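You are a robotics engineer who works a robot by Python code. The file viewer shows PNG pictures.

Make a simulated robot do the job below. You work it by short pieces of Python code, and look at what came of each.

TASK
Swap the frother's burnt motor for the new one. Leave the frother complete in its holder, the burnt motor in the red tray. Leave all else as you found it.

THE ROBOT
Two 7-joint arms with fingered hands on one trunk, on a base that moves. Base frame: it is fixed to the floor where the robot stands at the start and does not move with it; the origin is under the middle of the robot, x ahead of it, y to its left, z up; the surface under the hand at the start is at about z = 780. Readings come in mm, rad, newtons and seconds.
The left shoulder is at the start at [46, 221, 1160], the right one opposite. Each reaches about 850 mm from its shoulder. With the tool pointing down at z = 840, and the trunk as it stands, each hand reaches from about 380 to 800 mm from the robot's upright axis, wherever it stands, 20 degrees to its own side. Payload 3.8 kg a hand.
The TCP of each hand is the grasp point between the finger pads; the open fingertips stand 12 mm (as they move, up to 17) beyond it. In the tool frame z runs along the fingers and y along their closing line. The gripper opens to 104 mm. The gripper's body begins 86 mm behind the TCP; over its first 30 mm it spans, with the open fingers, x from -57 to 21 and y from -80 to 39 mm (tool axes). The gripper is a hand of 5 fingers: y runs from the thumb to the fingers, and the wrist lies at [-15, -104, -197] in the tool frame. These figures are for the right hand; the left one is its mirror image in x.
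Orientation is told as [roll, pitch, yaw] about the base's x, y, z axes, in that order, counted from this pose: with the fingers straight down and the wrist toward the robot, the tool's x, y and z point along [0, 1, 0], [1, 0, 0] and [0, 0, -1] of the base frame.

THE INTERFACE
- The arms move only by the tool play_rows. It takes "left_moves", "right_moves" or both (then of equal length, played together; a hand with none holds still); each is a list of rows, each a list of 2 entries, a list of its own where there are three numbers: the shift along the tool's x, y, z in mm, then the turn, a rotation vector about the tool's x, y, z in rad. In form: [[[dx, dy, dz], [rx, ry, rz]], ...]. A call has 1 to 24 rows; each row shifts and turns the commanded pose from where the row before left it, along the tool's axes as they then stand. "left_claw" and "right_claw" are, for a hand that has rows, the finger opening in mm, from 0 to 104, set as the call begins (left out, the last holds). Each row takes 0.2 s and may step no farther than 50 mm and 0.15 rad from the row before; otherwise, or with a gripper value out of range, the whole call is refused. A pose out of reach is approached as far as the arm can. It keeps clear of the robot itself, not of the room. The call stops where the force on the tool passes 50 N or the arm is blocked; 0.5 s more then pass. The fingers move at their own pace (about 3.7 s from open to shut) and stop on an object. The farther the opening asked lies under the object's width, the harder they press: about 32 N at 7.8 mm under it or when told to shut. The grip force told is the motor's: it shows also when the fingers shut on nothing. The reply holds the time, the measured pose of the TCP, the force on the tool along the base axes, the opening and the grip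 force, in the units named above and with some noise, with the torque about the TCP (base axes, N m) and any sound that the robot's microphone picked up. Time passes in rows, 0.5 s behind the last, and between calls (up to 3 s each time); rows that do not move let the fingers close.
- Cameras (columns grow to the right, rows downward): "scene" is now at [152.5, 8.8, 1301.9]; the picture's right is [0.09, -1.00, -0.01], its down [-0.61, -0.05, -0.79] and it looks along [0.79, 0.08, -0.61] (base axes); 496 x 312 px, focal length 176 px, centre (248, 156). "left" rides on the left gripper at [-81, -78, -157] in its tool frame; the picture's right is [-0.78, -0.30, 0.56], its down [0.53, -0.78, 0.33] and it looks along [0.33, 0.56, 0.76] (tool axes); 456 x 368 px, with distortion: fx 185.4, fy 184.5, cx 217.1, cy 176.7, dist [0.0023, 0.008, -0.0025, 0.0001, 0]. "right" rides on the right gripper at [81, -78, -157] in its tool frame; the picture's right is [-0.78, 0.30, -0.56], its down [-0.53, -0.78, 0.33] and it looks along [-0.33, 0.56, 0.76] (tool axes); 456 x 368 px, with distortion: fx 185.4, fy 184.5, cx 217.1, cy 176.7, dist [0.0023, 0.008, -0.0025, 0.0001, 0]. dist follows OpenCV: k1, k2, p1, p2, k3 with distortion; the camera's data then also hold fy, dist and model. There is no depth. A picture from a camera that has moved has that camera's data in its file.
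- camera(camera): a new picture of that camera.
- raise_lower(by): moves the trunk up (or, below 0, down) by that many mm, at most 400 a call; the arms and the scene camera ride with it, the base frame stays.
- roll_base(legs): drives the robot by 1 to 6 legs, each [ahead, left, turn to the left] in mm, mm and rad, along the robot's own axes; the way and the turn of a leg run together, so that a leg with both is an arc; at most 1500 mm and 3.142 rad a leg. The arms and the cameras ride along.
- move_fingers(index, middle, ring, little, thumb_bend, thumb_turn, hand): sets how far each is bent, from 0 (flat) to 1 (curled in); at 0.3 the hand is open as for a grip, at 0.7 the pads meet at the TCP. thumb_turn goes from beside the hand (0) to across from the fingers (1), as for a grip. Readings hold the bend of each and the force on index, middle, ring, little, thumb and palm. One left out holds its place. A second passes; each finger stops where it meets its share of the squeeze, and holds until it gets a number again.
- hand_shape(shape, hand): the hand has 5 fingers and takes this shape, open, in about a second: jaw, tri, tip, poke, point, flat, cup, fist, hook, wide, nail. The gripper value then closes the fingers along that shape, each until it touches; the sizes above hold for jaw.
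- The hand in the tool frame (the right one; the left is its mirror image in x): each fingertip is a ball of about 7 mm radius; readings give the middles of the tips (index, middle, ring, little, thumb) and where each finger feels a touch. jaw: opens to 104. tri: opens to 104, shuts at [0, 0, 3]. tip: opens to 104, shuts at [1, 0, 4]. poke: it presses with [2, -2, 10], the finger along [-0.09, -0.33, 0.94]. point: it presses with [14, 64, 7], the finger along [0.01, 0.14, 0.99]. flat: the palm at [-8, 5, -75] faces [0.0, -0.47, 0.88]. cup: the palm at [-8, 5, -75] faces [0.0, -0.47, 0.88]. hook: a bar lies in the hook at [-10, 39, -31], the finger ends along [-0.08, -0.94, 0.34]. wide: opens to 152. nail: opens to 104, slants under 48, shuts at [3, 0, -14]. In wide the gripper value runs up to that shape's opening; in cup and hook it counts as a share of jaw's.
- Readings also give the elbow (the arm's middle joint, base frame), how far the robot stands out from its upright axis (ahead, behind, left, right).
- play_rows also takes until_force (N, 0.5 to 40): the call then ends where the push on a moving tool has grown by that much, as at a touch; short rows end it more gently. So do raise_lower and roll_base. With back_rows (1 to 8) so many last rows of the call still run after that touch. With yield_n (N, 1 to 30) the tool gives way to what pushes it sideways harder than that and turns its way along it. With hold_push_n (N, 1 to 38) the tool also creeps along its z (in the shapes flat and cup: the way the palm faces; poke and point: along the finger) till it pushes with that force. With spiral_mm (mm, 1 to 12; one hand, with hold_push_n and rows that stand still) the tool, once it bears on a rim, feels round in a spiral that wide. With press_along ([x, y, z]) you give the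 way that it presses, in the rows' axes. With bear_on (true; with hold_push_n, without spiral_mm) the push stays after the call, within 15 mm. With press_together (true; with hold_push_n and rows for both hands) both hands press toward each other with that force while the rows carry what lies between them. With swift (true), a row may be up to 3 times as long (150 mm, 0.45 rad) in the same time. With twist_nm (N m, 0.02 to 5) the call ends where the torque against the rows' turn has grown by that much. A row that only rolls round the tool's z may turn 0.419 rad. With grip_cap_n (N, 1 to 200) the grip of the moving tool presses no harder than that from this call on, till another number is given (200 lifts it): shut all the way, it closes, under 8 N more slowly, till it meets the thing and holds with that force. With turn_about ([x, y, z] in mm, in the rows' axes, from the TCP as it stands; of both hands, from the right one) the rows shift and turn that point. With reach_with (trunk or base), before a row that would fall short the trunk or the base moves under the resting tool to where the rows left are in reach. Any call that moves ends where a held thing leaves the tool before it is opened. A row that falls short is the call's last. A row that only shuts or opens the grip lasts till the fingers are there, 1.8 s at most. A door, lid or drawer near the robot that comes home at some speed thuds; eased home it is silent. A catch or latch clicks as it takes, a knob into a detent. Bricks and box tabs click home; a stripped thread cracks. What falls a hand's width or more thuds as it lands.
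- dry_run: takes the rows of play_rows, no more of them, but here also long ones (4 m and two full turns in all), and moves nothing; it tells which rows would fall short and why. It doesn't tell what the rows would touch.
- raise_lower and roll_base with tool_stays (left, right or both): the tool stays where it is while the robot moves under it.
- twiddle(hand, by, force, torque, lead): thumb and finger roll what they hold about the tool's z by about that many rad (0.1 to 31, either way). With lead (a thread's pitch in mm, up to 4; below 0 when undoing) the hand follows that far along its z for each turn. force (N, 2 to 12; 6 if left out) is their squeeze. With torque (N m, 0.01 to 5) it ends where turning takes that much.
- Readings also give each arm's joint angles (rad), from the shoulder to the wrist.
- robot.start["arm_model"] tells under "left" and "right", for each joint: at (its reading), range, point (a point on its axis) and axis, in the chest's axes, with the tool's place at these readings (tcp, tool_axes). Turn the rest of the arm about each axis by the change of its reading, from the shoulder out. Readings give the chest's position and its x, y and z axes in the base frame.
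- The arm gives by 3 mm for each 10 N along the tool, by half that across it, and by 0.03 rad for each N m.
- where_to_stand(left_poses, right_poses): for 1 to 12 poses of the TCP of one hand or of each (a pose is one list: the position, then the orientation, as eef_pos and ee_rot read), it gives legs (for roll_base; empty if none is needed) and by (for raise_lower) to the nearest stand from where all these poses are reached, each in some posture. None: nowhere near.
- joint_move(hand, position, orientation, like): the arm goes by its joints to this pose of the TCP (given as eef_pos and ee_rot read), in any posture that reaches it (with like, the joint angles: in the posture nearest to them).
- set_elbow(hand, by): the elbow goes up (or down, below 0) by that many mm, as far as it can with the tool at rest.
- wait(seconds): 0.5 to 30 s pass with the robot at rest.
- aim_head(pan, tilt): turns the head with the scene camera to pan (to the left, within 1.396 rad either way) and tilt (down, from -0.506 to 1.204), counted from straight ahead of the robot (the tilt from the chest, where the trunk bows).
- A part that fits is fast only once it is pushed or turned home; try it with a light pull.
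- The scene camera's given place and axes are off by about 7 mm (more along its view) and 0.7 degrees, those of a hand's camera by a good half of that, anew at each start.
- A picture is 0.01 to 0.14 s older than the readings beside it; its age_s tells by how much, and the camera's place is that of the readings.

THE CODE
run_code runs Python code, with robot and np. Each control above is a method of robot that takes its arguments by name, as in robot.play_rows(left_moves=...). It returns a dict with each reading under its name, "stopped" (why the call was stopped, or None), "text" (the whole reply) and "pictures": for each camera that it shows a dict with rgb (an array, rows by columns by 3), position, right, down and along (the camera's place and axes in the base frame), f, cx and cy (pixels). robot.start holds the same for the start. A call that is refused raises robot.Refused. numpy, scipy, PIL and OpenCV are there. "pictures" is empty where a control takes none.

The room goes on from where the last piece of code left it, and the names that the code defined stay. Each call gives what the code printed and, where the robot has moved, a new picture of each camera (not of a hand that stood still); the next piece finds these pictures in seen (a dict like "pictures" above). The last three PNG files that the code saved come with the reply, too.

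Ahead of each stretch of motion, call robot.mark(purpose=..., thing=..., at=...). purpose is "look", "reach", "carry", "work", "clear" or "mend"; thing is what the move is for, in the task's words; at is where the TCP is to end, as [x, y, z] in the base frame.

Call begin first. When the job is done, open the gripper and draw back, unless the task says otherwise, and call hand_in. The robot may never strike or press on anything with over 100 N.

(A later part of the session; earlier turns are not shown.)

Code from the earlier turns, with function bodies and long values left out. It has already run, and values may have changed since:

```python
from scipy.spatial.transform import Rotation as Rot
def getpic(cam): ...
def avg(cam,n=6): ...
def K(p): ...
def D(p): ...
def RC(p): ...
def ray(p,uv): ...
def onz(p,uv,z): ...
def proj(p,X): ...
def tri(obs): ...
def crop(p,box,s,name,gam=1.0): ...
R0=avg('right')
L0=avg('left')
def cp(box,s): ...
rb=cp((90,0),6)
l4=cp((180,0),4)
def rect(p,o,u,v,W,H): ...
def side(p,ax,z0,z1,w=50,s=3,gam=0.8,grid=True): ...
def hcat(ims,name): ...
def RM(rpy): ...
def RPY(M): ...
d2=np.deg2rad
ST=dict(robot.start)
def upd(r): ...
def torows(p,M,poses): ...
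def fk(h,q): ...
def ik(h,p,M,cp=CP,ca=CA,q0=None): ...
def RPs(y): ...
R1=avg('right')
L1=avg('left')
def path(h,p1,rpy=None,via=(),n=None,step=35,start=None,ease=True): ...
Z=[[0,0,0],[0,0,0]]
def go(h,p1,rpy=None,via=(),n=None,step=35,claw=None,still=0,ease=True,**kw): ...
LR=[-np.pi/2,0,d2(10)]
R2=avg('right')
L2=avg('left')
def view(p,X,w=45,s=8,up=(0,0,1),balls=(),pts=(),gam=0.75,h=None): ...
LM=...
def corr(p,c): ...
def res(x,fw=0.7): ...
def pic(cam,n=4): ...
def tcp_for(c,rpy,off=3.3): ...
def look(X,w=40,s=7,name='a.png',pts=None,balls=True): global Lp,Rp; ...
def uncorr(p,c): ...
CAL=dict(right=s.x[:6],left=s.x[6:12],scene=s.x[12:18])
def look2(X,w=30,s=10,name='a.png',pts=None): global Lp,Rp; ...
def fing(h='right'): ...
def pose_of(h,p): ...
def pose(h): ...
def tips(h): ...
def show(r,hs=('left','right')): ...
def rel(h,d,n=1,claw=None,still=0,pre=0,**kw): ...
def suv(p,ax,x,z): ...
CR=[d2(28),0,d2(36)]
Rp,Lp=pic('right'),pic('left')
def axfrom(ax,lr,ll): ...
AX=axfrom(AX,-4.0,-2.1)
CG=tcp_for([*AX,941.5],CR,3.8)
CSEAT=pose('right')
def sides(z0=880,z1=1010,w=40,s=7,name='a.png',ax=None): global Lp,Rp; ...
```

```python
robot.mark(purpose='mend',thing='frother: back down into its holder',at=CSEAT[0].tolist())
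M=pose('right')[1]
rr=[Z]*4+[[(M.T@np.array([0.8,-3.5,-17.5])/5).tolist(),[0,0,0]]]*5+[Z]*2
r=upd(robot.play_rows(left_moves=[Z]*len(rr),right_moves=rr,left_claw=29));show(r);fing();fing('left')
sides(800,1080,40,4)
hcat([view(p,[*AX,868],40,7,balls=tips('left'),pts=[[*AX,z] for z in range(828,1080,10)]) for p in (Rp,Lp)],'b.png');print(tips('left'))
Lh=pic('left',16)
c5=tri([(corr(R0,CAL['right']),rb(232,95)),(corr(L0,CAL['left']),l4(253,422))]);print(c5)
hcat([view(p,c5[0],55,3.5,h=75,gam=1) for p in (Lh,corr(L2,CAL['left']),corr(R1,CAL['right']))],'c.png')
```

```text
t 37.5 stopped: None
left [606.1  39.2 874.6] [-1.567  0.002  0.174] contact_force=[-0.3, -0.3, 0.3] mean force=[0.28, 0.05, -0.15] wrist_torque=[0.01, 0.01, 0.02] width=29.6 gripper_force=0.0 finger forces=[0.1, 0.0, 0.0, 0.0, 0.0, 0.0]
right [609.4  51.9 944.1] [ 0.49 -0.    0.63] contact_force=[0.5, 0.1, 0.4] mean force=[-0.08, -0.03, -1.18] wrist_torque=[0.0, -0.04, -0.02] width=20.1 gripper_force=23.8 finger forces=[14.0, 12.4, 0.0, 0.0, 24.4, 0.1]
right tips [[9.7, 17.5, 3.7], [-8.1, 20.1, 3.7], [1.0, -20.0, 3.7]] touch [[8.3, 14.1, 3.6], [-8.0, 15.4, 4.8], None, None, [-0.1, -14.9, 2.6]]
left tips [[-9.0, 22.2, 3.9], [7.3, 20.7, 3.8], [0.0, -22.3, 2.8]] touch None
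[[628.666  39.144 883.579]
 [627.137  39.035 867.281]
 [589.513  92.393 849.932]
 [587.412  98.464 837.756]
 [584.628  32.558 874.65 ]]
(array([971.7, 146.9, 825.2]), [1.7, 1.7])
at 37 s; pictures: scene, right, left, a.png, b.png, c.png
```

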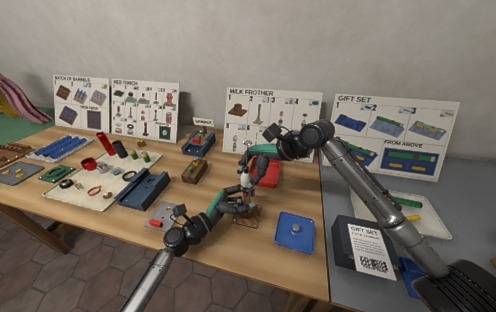

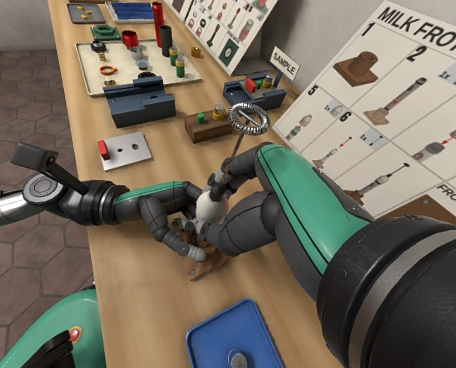

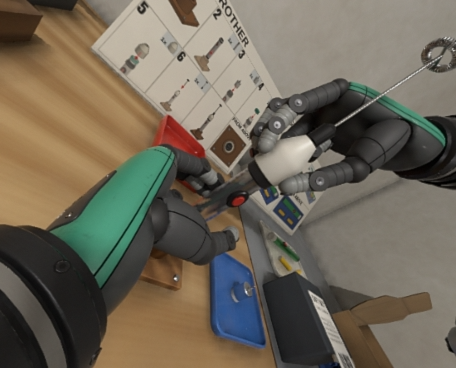

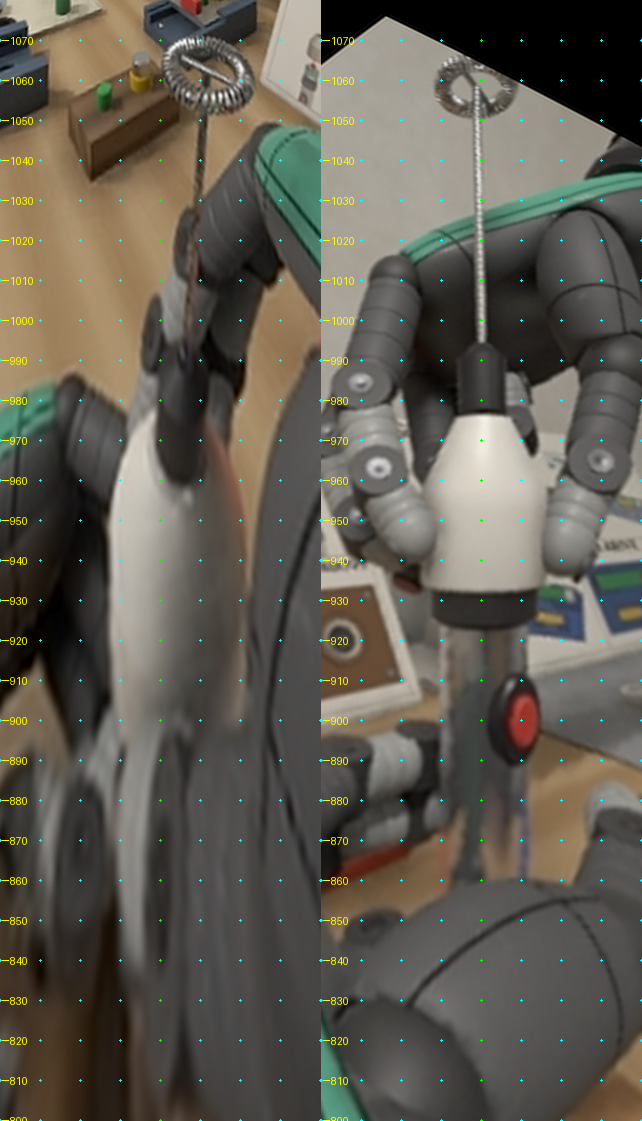

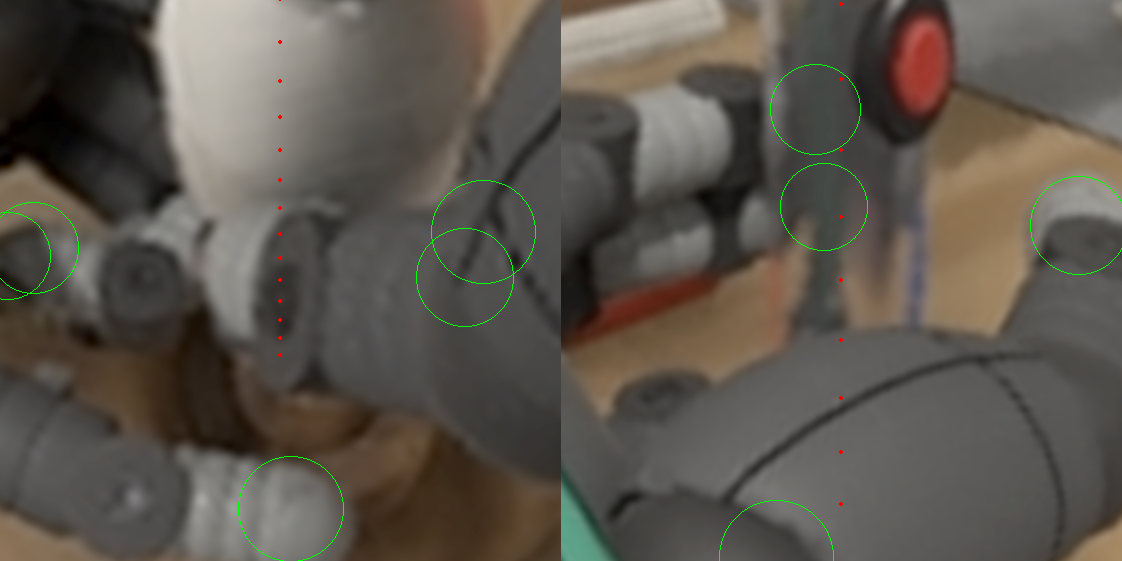

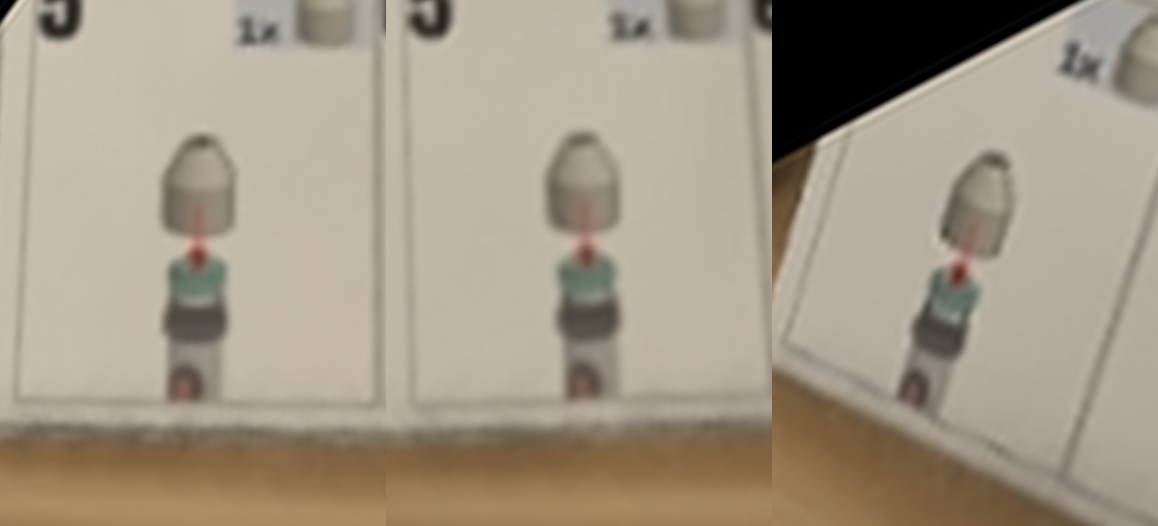

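```python
R0c,R1c,L0c,L1c,L2c,R2c=[corr(p,CAL[h]) for p,h in((R0,'right'),(R1,'right'),(L0,'left'),(L1,'left'),(L2,'left'),(R2,'right'))]
c6=tri([(R0c,rb(441,218)),(L0c,l4(340,322))])[0];print(c6)
Rh=pic('right',12)
hcat([view(p,c6+[0,-10,10],55,3.5,h=75,gam=1) for p in (Lh,L2c,R1c)],'a.png')
n=np.cross(LM['above']-c5[0],LM['hold1']-c5[0]);n/=np.linalg.norm(n)
def oncard(p,uv):
    o,d=ray(p,uv);return o+d*((c5[0]-o)@n)/(d@n)
c3=oncard(R0c,rb(731,202));c4=oncard(R0c,rb(880,370))
hcat([view(p,c3+[0,-10,10],55,3.5,h=75,gam=1) for p in (Lh,R2c,R1c)],'b.png')
hcat([view(p,c4+[0,-10,10],55,3.5,h=75,gam=1) for p in (Lh,L2c,R1c)],'c.png')
print(ST['left_eef_pos'],ST['right_eef_pos'])
```

```text
[967.2  43.3 854.8]
[604.7, 39.1, 872.5] [609.7, 52.8, 944.2]
at 37 s; pictures: a.png, b.png, c.png
```

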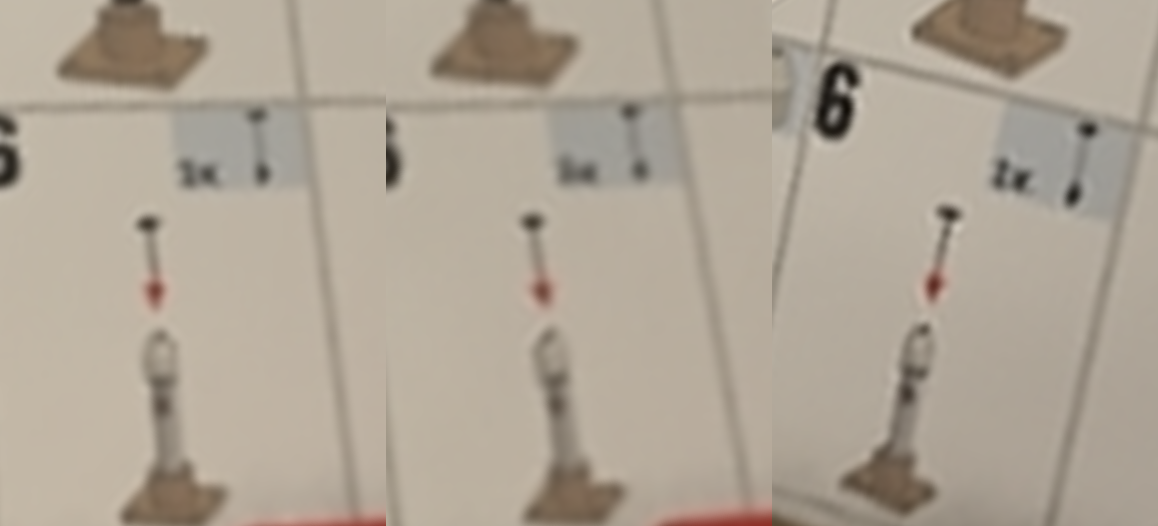

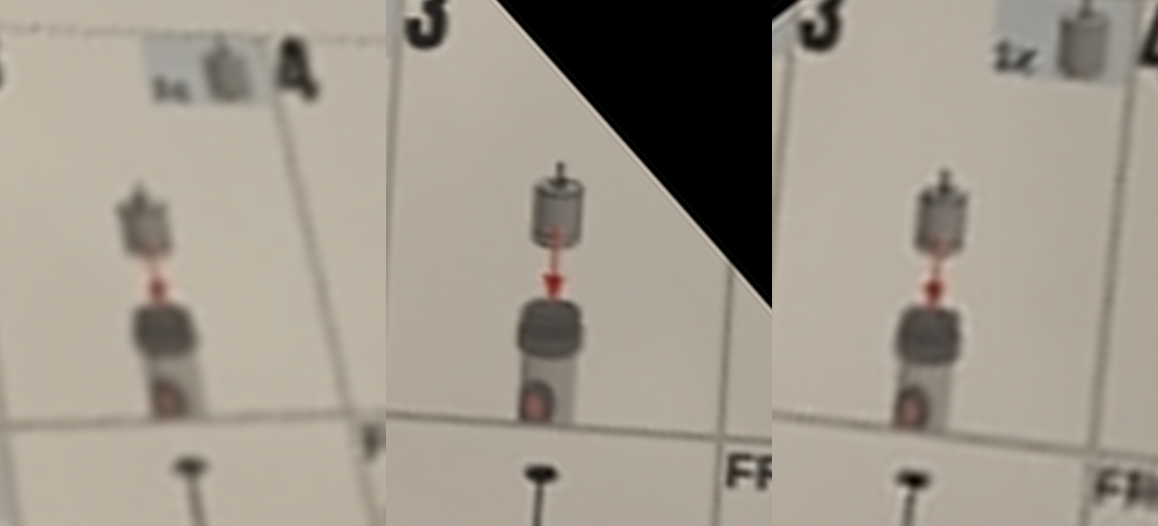

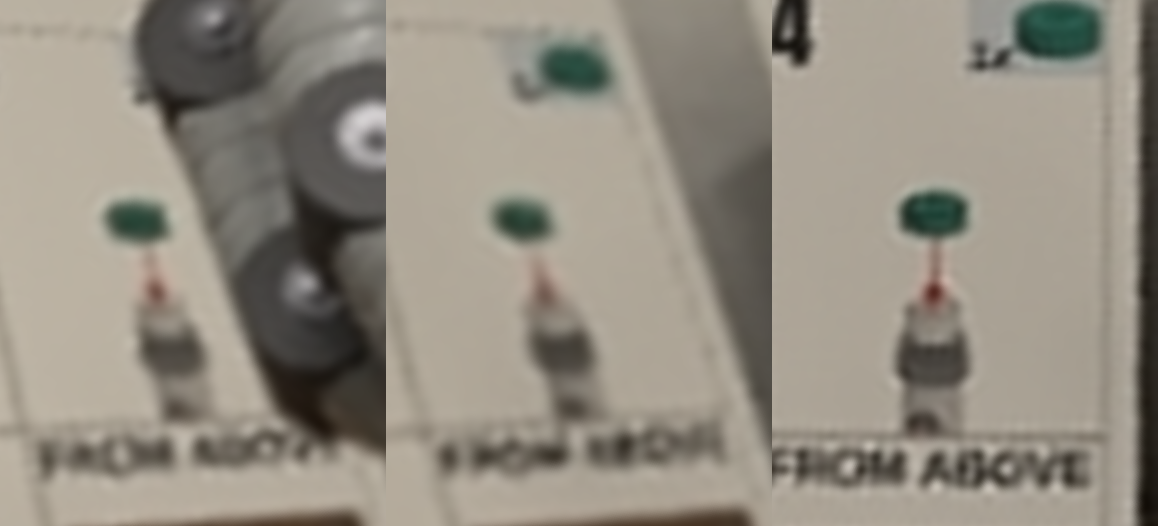

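```python
AX=np.array([609.8,53.3])
LG=np.array([609.2,56.6,867])
robot.mark(purpose='mend',thing="frother's handle",at=LG.tolist())
r=go('left',LG,LR,n=3)
print(ST['left_eef_pos'],ST['right_eef_pos'])
sides(800,1080,40,4)
hcat([view(p,[*AX,868],40,7,balls=tips('left'),pts=[[*AX,z] for z in range(828,1080,10)]) for p in (Rp,Lp)],'b.png');print(tips('left'))
```

```text
t 38.4 stopped: None
left [611.1  72.6 860.9] [-1.569  0.002  0.174] contact_force=[0.3, -0.4, 0.1] wrist_torque=[0.01, 0.0, -0.01] width=29.6 gripper_force=0.0 finger forces=[0.0, 0.1, 0.1, 0.0, 0.0, 0.0]
right [609.6  51.7 944.1] [0.49 0.   0.63] contact_force=[-0.1, -0.1, -0.4] wrist_torque=[-0.02, -0.02, 0.01] width=20.2 gripper_force=23.8 finger forces=[14.1, 12.4, 0.0, 0.1, 24.4, 0.0]
[612.0, 70.8, 861.0] [609.9, 52.5, 944.1]
[[633.615  72.542 869.861]
 [632.09   72.404 853.564]
 [594.458 125.723 836.11 ]
 [592.359 131.772 823.923]
 [589.58   65.931 860.934]]
at 38 s; pictures: scene, left, a.png, b.png
```

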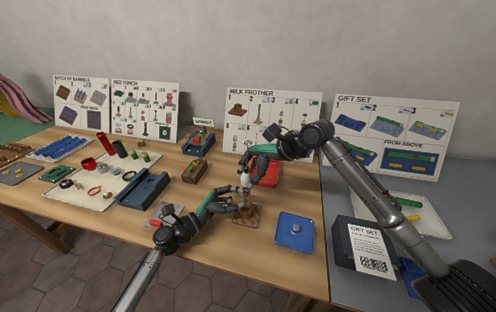

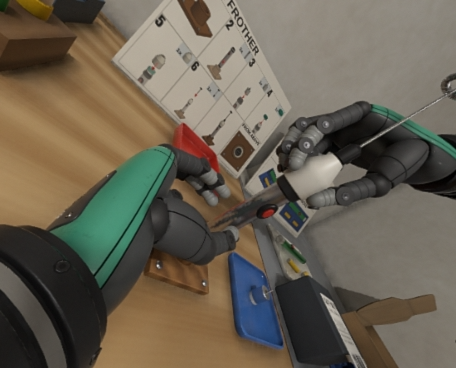

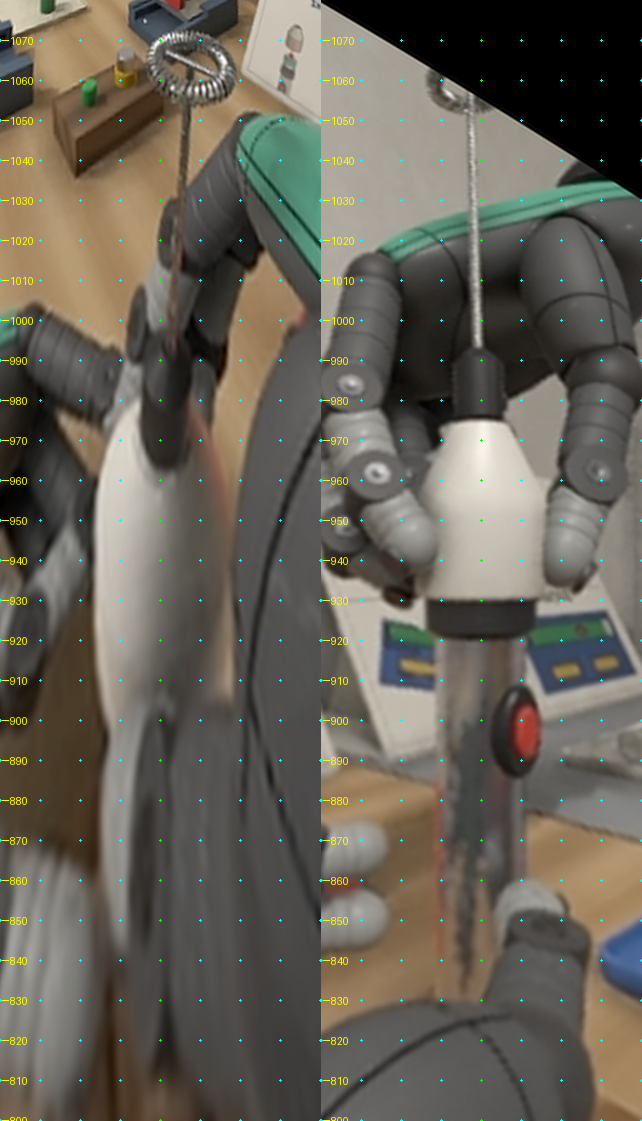

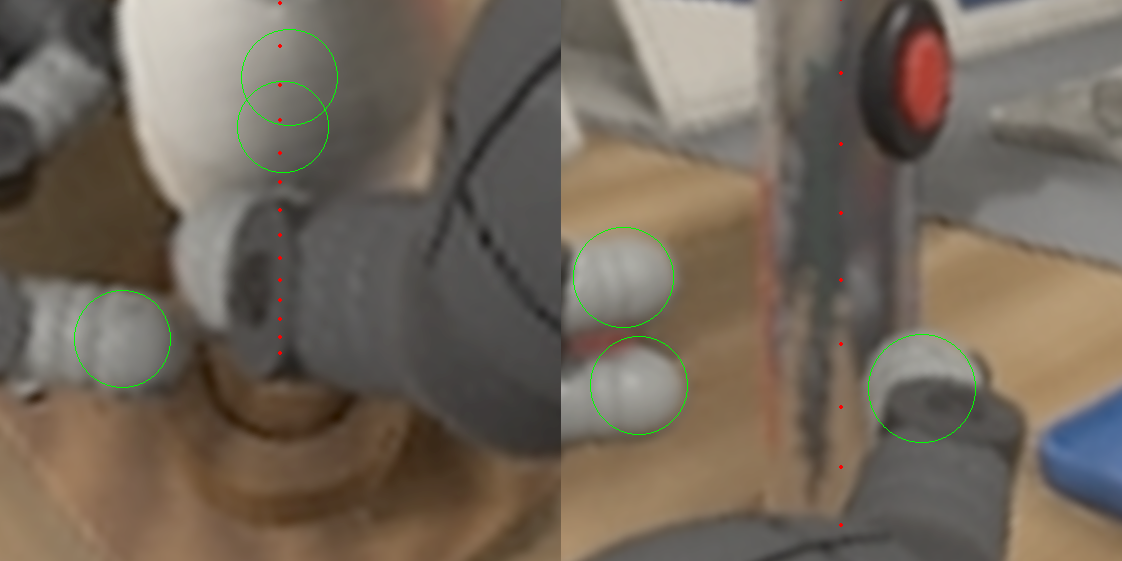

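```python
LG=np.array([609.5,56.6,867])
robot.mark(purpose='mend',thing="frother's handle",at=LG.tolist())
r=go('left',LG,LR,n=3)
print(ST['left_eef_pos'],ST['right_eef_pos'])
Rp,Lp=pic('right'),pic('left')
hcat([view(p,[*AX,868],40,7,balls=tips('left'),pts=[[*AX,z] for z in range(828,1080,10)]) for p in (Rp,Lp)],'b.png');print(tips('left'))
if np.linalg.norm(pose('left')[0]-LG)<2:
    r=upd(robot.play_rows(left_moves=[Z],left_claw=10,grip_cap_n=200));show(r);fing('left');fing()
    sides(850,1010,40,6)
```

```text
t 39.4 stopped: None
left [610.9  57.3 868.7] [-1.577 -0.006  0.172] contact_force=[-0.2, -0.2, -0.4] wrist_torque=[0.0, -0.02, 0.01] width=29.6 gripper_force=0.0 finger forces=[0.0, 0.0, 0.0, 0.0, 0.0, 0.0]
right [609.9  51.9 943.7] [ 0.49  -0.001  0.63 ] contact_force=[0.8, 0.5, 0.3] wrist_torque=[0.04, -0.05, 0.03] width=20.5 gripper_force=23.9 finger forces=[14.2, 13.0, 0.1, 0.0, 24.0, 0.0]
[611.7, 55.4, 868.2] [610.2, 52.8, 943.8]
[[633.403  57.26  877.9  ]
 [632.023  57.02  861.591]
 [594.644 110.291 843.461]
 [592.664 116.265 831.217]
 [589.438  50.668 868.623]]
at 39 s; pictures: scene, left, b.png
```

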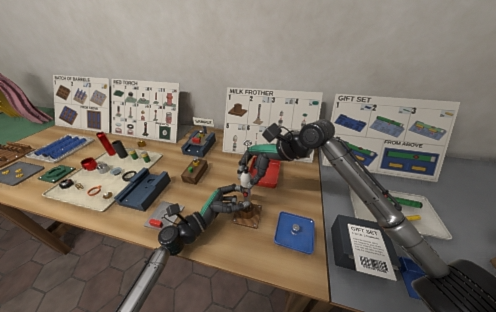

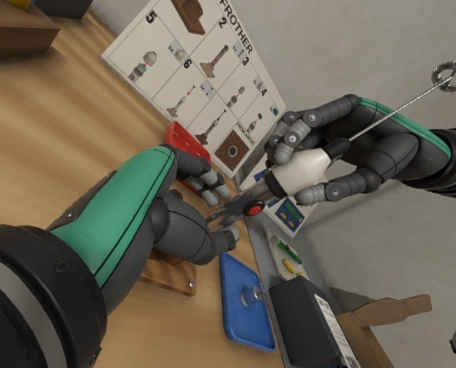

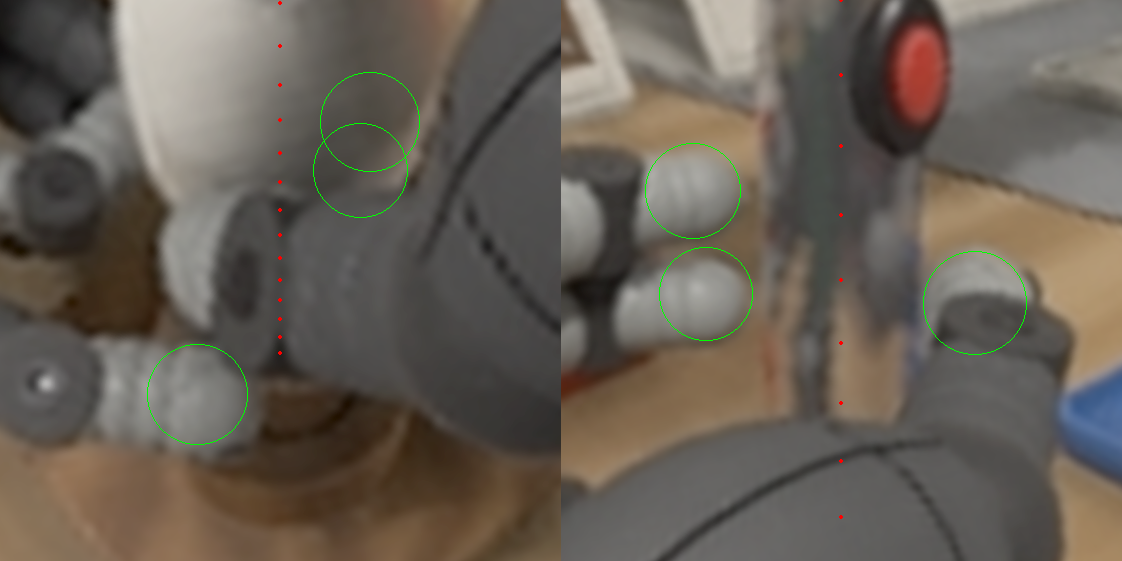

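```python
robot.mark(purpose='reach',thing="frother's handle",at=LG.tolist())
r=rel('left',[-1.2,-0.4,0],n=1,still=5,claw=8,grip_cap_n=200);fing('left');fing()
sides(850,1010,40,6)
```

```text
t 40.8 stopped: None
left [608.   55.1 867.4] [-1.576 -0.004  0.172] contact_force=[-0.6, -2.3, 0.7] mean force=[-0.34, -1.94, 0.06] wrist_torque=[-0.05, 0.04, -0.06] width=16.4 gripper_force=32.0 finger forces=[14.2, 14.3, 0.1, 0.0, 28.8, 0.1]
right [609.6  51.5 945. ] [0.49  0.001 0.631] contact_force=[-0.3, 0.7, 0.8] mean force=[0.93, 1.65, 0.08] wrist_torque=[0.07, -0.05, 0.02] width=20.3 gripper_force=24.0 finger forces=[13.5, 12.8, 0.0, 0.0, 23.9, 0.0]
left tips [[-8.8, 14.9, 2.9], [6.7, 16.1, 2.7], [-1.2, -14.6, 2.5]] touch [[-8.2, 11.9, 3.0], [7.2, 11.7, 2.2], None, None, [-1.4, -11.6, 2.3]]
right tips [[8.1, 18.3, 4.0], [-9.5, 18.8, 2.9], [0.9, -19.9, 2.3]] touch [[7.5, 13.9, 2.6], [-8.2, 15.4, 3.1], None, None, [0.0, -15.3, 3.3]]
at 41 s; pictures: scene, left, a.png
```

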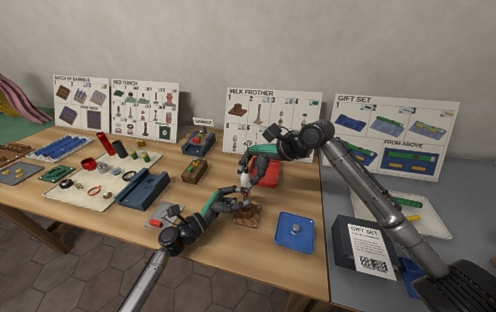

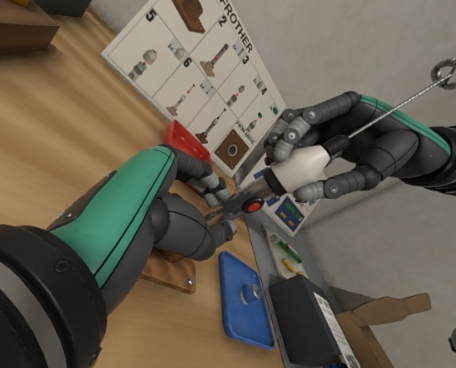

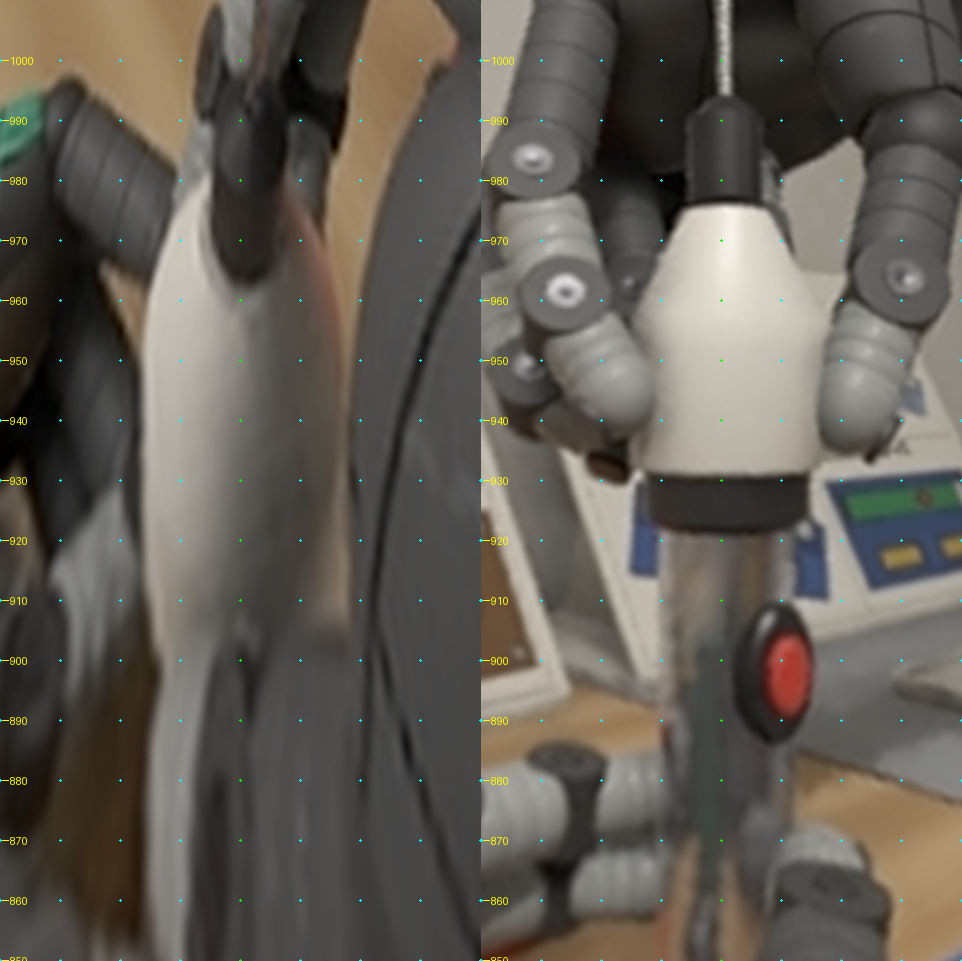

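```python
def rel2(dl,dr,n,pre=0,still=0,**kw):
    Ml,Mr=pose('left')[1],pose('right')[1]
    N=n+pre
    lr=[[(Ml.T@np.array(dl,float)/N).tolist(),[0,0,0]]]*N+[Z]*still
    rr=[Z]*pre+[[(Mr.T@np.array(dr,float)/n).tolist(),[0,0,0]]]*n+[Z]*still
    r=upd(robot.play_rows(left_moves=lr,right_moves=rr,**kw));show(r);return r
CSEAT=pose('right')
robot.mark(purpose='work',thing='cone: pull it off the handle',at=(CSEAT[0]+[0,0,11]).tolist())
r=rel2([0,-0.7,-3],[0,0.3,11],4,pre=1,grip_cap_n=200);fing('left');fing()
sides(850,1010,40,6)
```

```text
t 42.3 stopped: None
left [609.   54.5 870.8] [-1.582 -0.01   0.175] contact_force=[-1.4, -1.3, 11.0] wrist_torque=[0.03, -0.03, 0.13] width=15.6 gripper_force=31.4 finger forces=[13.6, 12.9, 0.0, 0.0, 29.1, 0.0]
right [610.7  51.2 950.6] [0.485 0.004 0.624] contact_force=[1.2, -0.4, -13.8] wrist_torque=[-0.1, 0.05, -0.12] width=15.9 gripper_force=31.8 finger forces=[15.2, 17.2, 0.1, 0.0, 30.7, 0.0]
left tips [[-10.2, 14.7, 3.1], [5.8, 15.6, 2.6], [-2.1, -15.8, 2.8]] touch [[-11.0, 11.4, 3.2], [6.3, 10.6, 2.1], None, None, [-1.7, -11.8, 2.5]]
right tips [[13.5, 14.8, 4.1], [-6.8, 18.4, 3.6], [0.9, -19.9, 2.3]] touch [[11.9, 12.2, 3.5], [-6.4, 16.2, 4.3], None, None, [0.3, -14.8, 3.7]]
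at 42 s; pictures: scene, right, left, a.png
```

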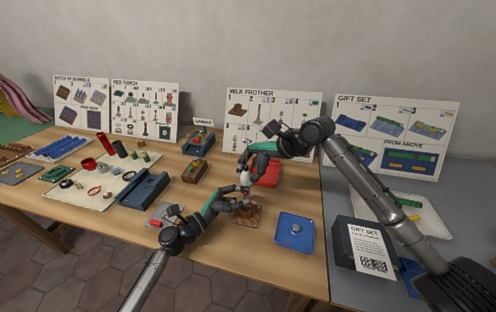

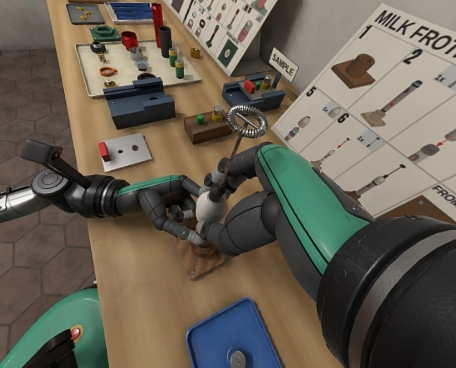

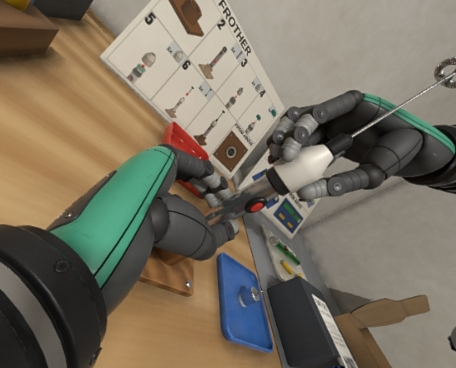

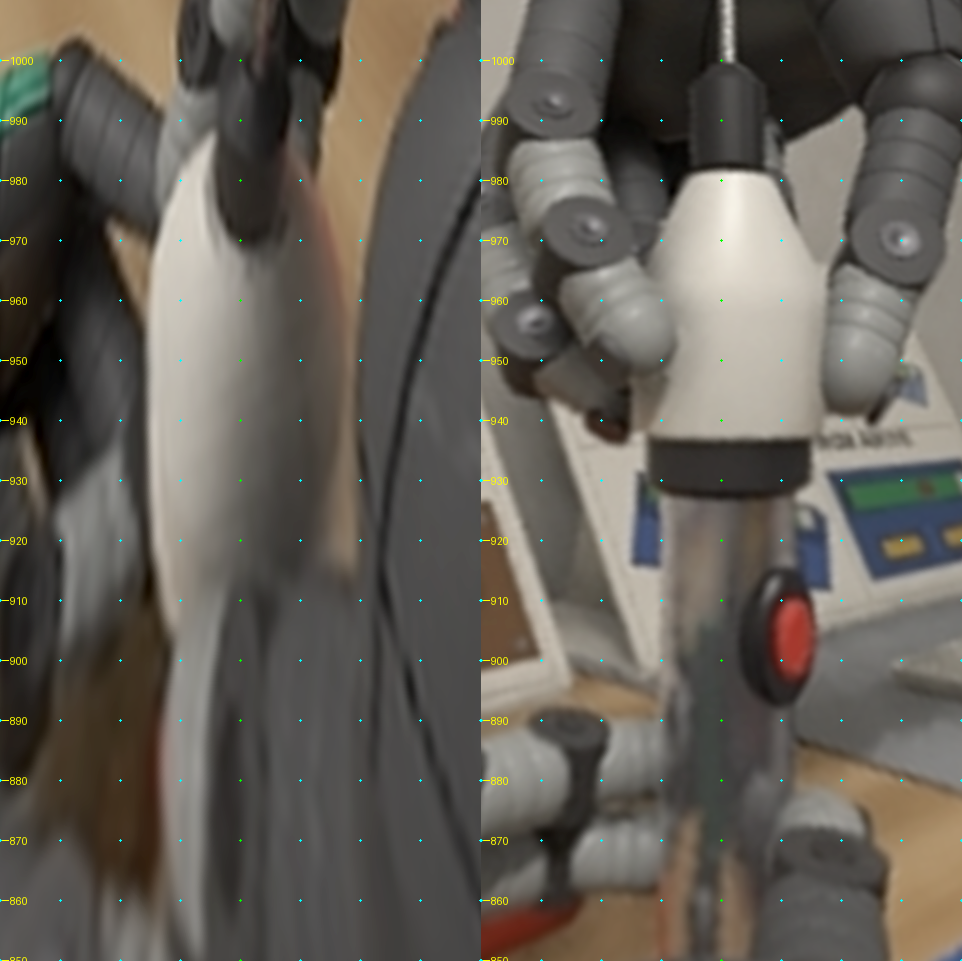

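```python
def rel2(dl,dr,n,wr=(0,0,0),pre=0,still=0,**kw):
    Ml,Mr=pose('left')[1],pose('right')[1]
    N=n+pre
    lr=[[(Ml.T@np.array(dl,float)/N).tolist(),[0,0,0]]]*N+[Z]*still
    ps=[(np.array(dr,float)*i/n,Rot.from_rotvec(np.array(wr,float)*i/n).as_matrix()@Mr) for i in range(1,n+1)]
    rr=[Z]*pre+torows(np.zeros(3),Mr,ps)+[Z]*still
    r=upd(robot.play_rows(left_moves=lr,right_moves=rr,**kw));show(r);return r
robot.mark(purpose='work',thing='cone: pull it off the handle',at=(CSEAT[0]+[0,0,16]).tolist())
r=rel2([-0.3,-0.2,-1],[-0.5,0.7,5],3,wr=[0,0,d2(4)]);fing('left');fing()
sides(850,1010,40,6)
```

```text
t 43.3 stopped: None
left [609.9  54.4 872.7] [-1.587 -0.014  0.174] contact_force=[-1.4, -3.6, 16.3] wrist_torque=[0.04, -0.14, 0.09] width=16.2 gripper_force=32.2 finger forces=[12.4, 13.4, 0.1, 0.1, 27.8, 0.0]
right [609.8  53.2 954.7] [0.48  0.003 0.698] contact_force=[1.6, 2.1, -17.5] wrist_torque=[-0.03, -0.07, -0.06] width=17.5 gripper_force=31.8 finger forces=[17.8, 16.8, 0.0, 0.0, 28.6, 0.0]
left tips [[-7.7, 15.1, 4.0], [9.7, 15.4, 2.7], [-3.1, -16.0, 1.9]] touch [[-8.6, 10.3, 3.3], [9.9, 11.6, 2.3], None, None, [-3.7, -12.4, 2.2]]
right tips [[8.8, 16.6, 4.1], [-8.9, 19.5, 4.4], [0.0, -18.7, 2.6]] touch [[7.1, 13.5, 3.3], [-8.1, 15.6, 3.8], None, None, [-1.1, -15.4, 3.4]]
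at 43 s; pictures: scene, right, a.png
```

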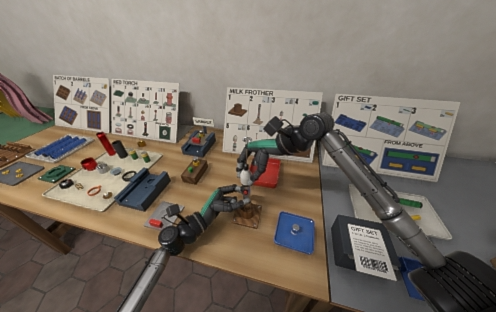

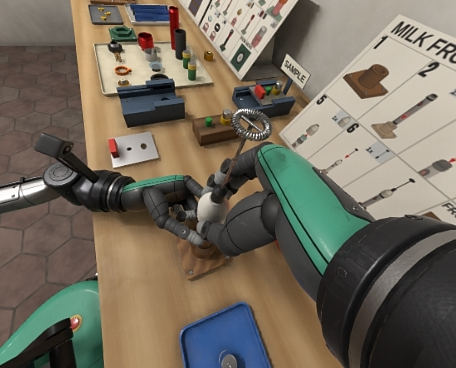

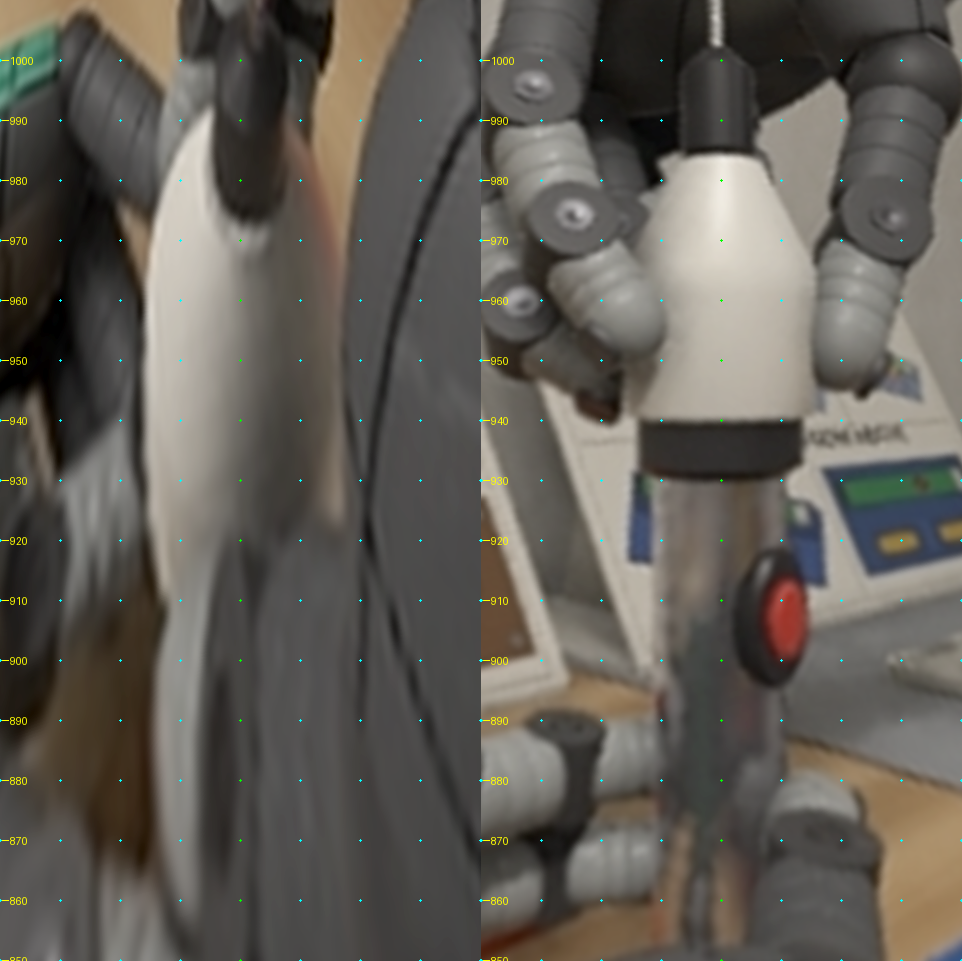

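```python
T=tri([(L0c,(125,143)),(L1c,(118,160)),(R2c,(215,35))]);print(T)
Tc=oncard(L1c,(118,160));print(Tc)
view(L1c,Tc,230,2.6,h=170,gam=1).save('a.png')
view(R2c,oncard(R2c,(218,38)),170,3.2,h=150,gam=1).save('b.png')
view(Lp,[*AX,948],32,16,gam=0.55).save('c.png')
```

```text
(array([1172.5,  710.9,  920.9]), [15.3, 31.2, 39.8])
[1133.498  678.401  975.672]
at 43 s; pictures: a.png, b.png, c.png
```

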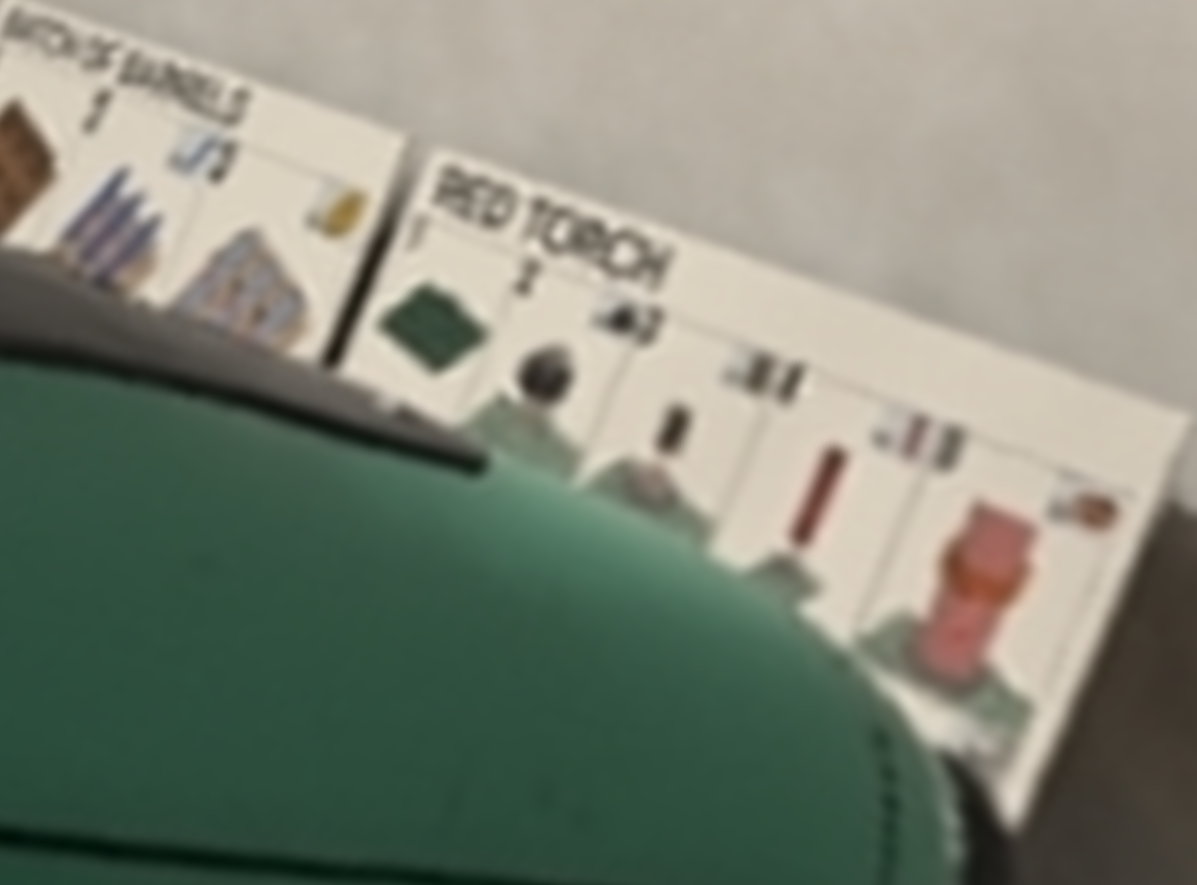

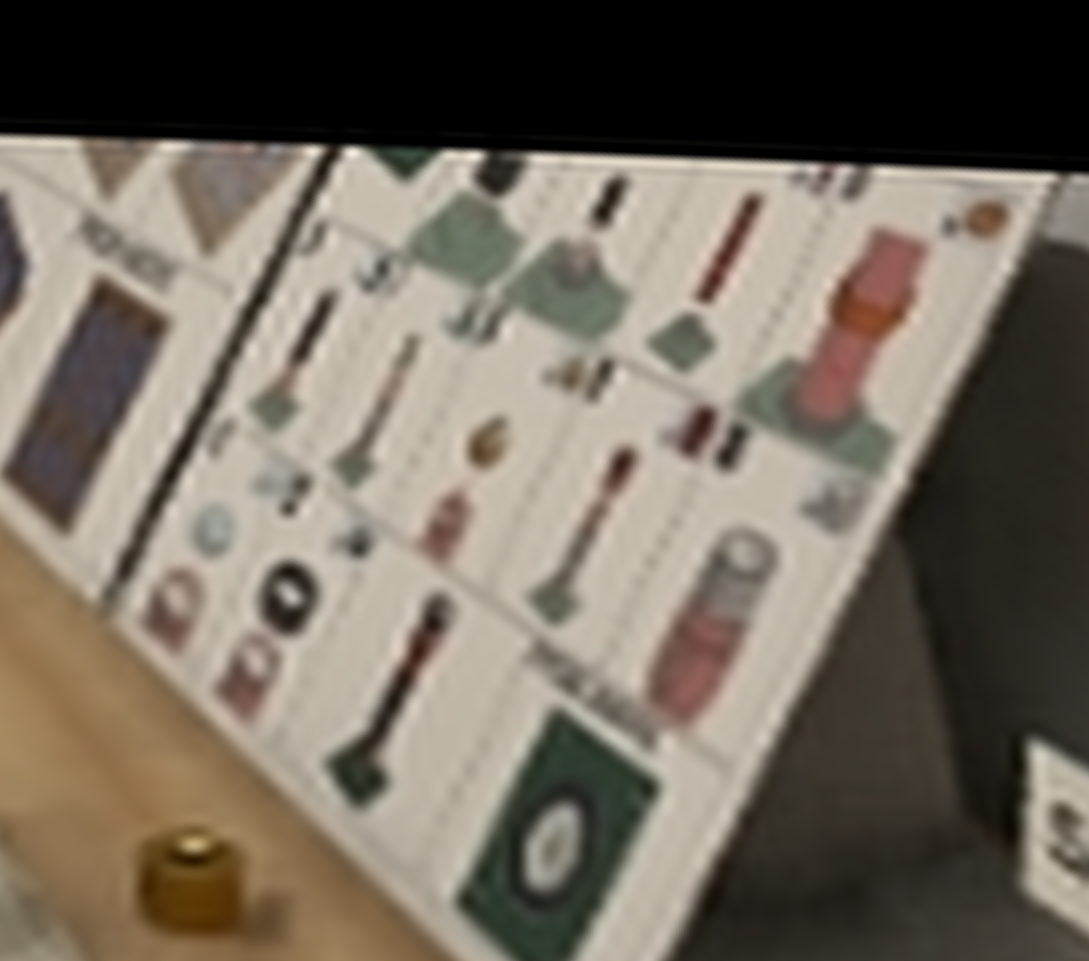

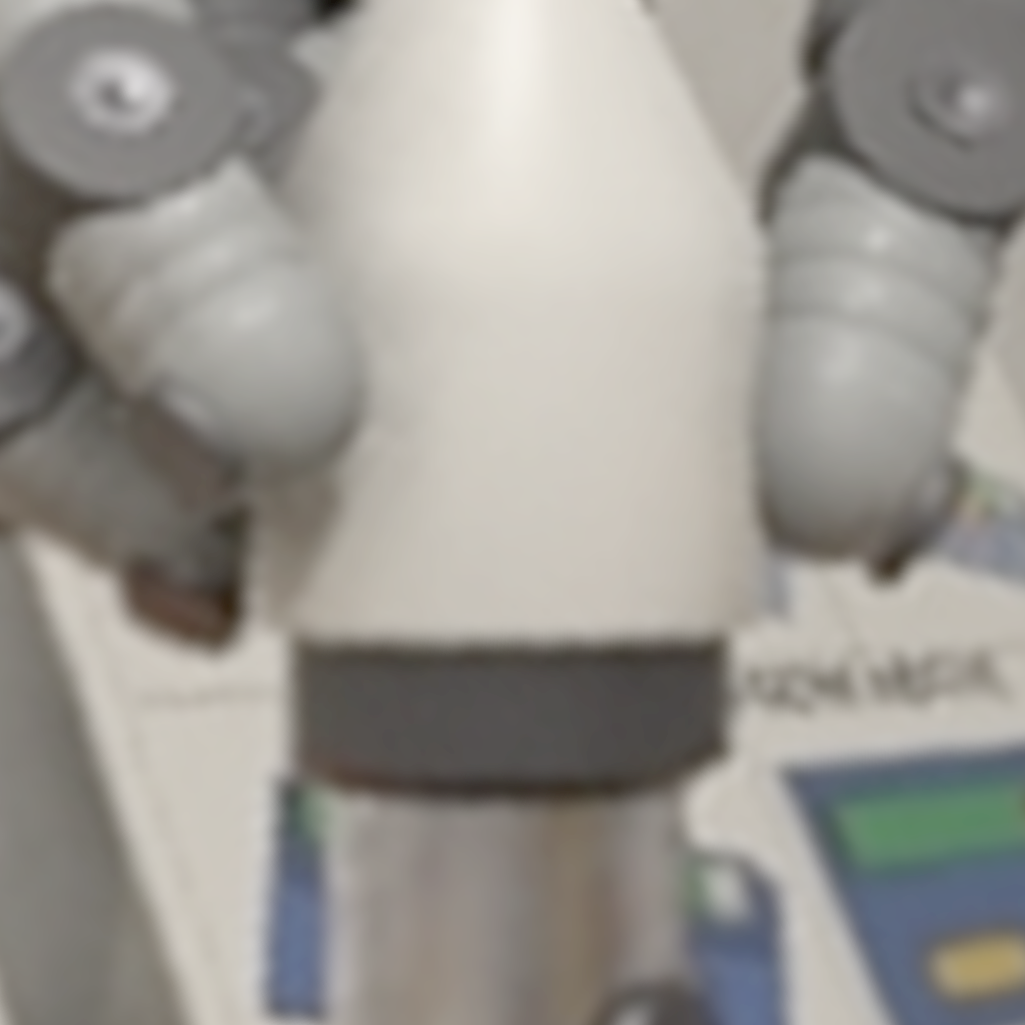

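```python
robot.mark(purpose='work',thing='cone: pull it off the handle',at=(CSEAT[0]+[0,0,20]).tolist())
r=rel2([0,0.5,-3],[0,0,4],3);fing('left');fing()
sides(850,1010,40,6)
```

```text
t 44.3 stopped: None
left [610.5  53.9 871.8] [-1.587 -0.017  0.175] contact_force=[-1.7, -4.4, 18.3] wrist_torque=[0.04, -0.18, 0.07] width=16.1 gripper_force=31.7 finger forces=[12.8, 12.7, 0.1, 0.1, 27.4, 0.0]
right [610.7  53.9 957.1] [0.483 0.004 0.696] contact_force=[2.0, 1.4, -20.3] wrist_torque=[-0.02, 0.0, -0.07] width=18.0 gripper_force=31.7 finger forces=[16.6, 18.4, 0.0, 0.1, 28.4, 0.0]
left tips [[-7.7, 15.1, 4.0], [8.9, 14.6, 2.5], [-5.8, -14.8, 2.3]] touch [[-7.5, 10.7, 2.9], [9.3, 10.6, 2.6], None, None, [-6.0, -11.5, 2.5]]
right tips [[6.4, 16.7, 3.8], [-8.9, 19.5, 4.4], [-1.8, -18.2, 3.0]] touch [[4.2, 14.1, 2.4], [-8.2, 15.8, 4.2], None, None, [-0.8, -15.1, 3.1]]
at 44 s; pictures: scene, a.png
```

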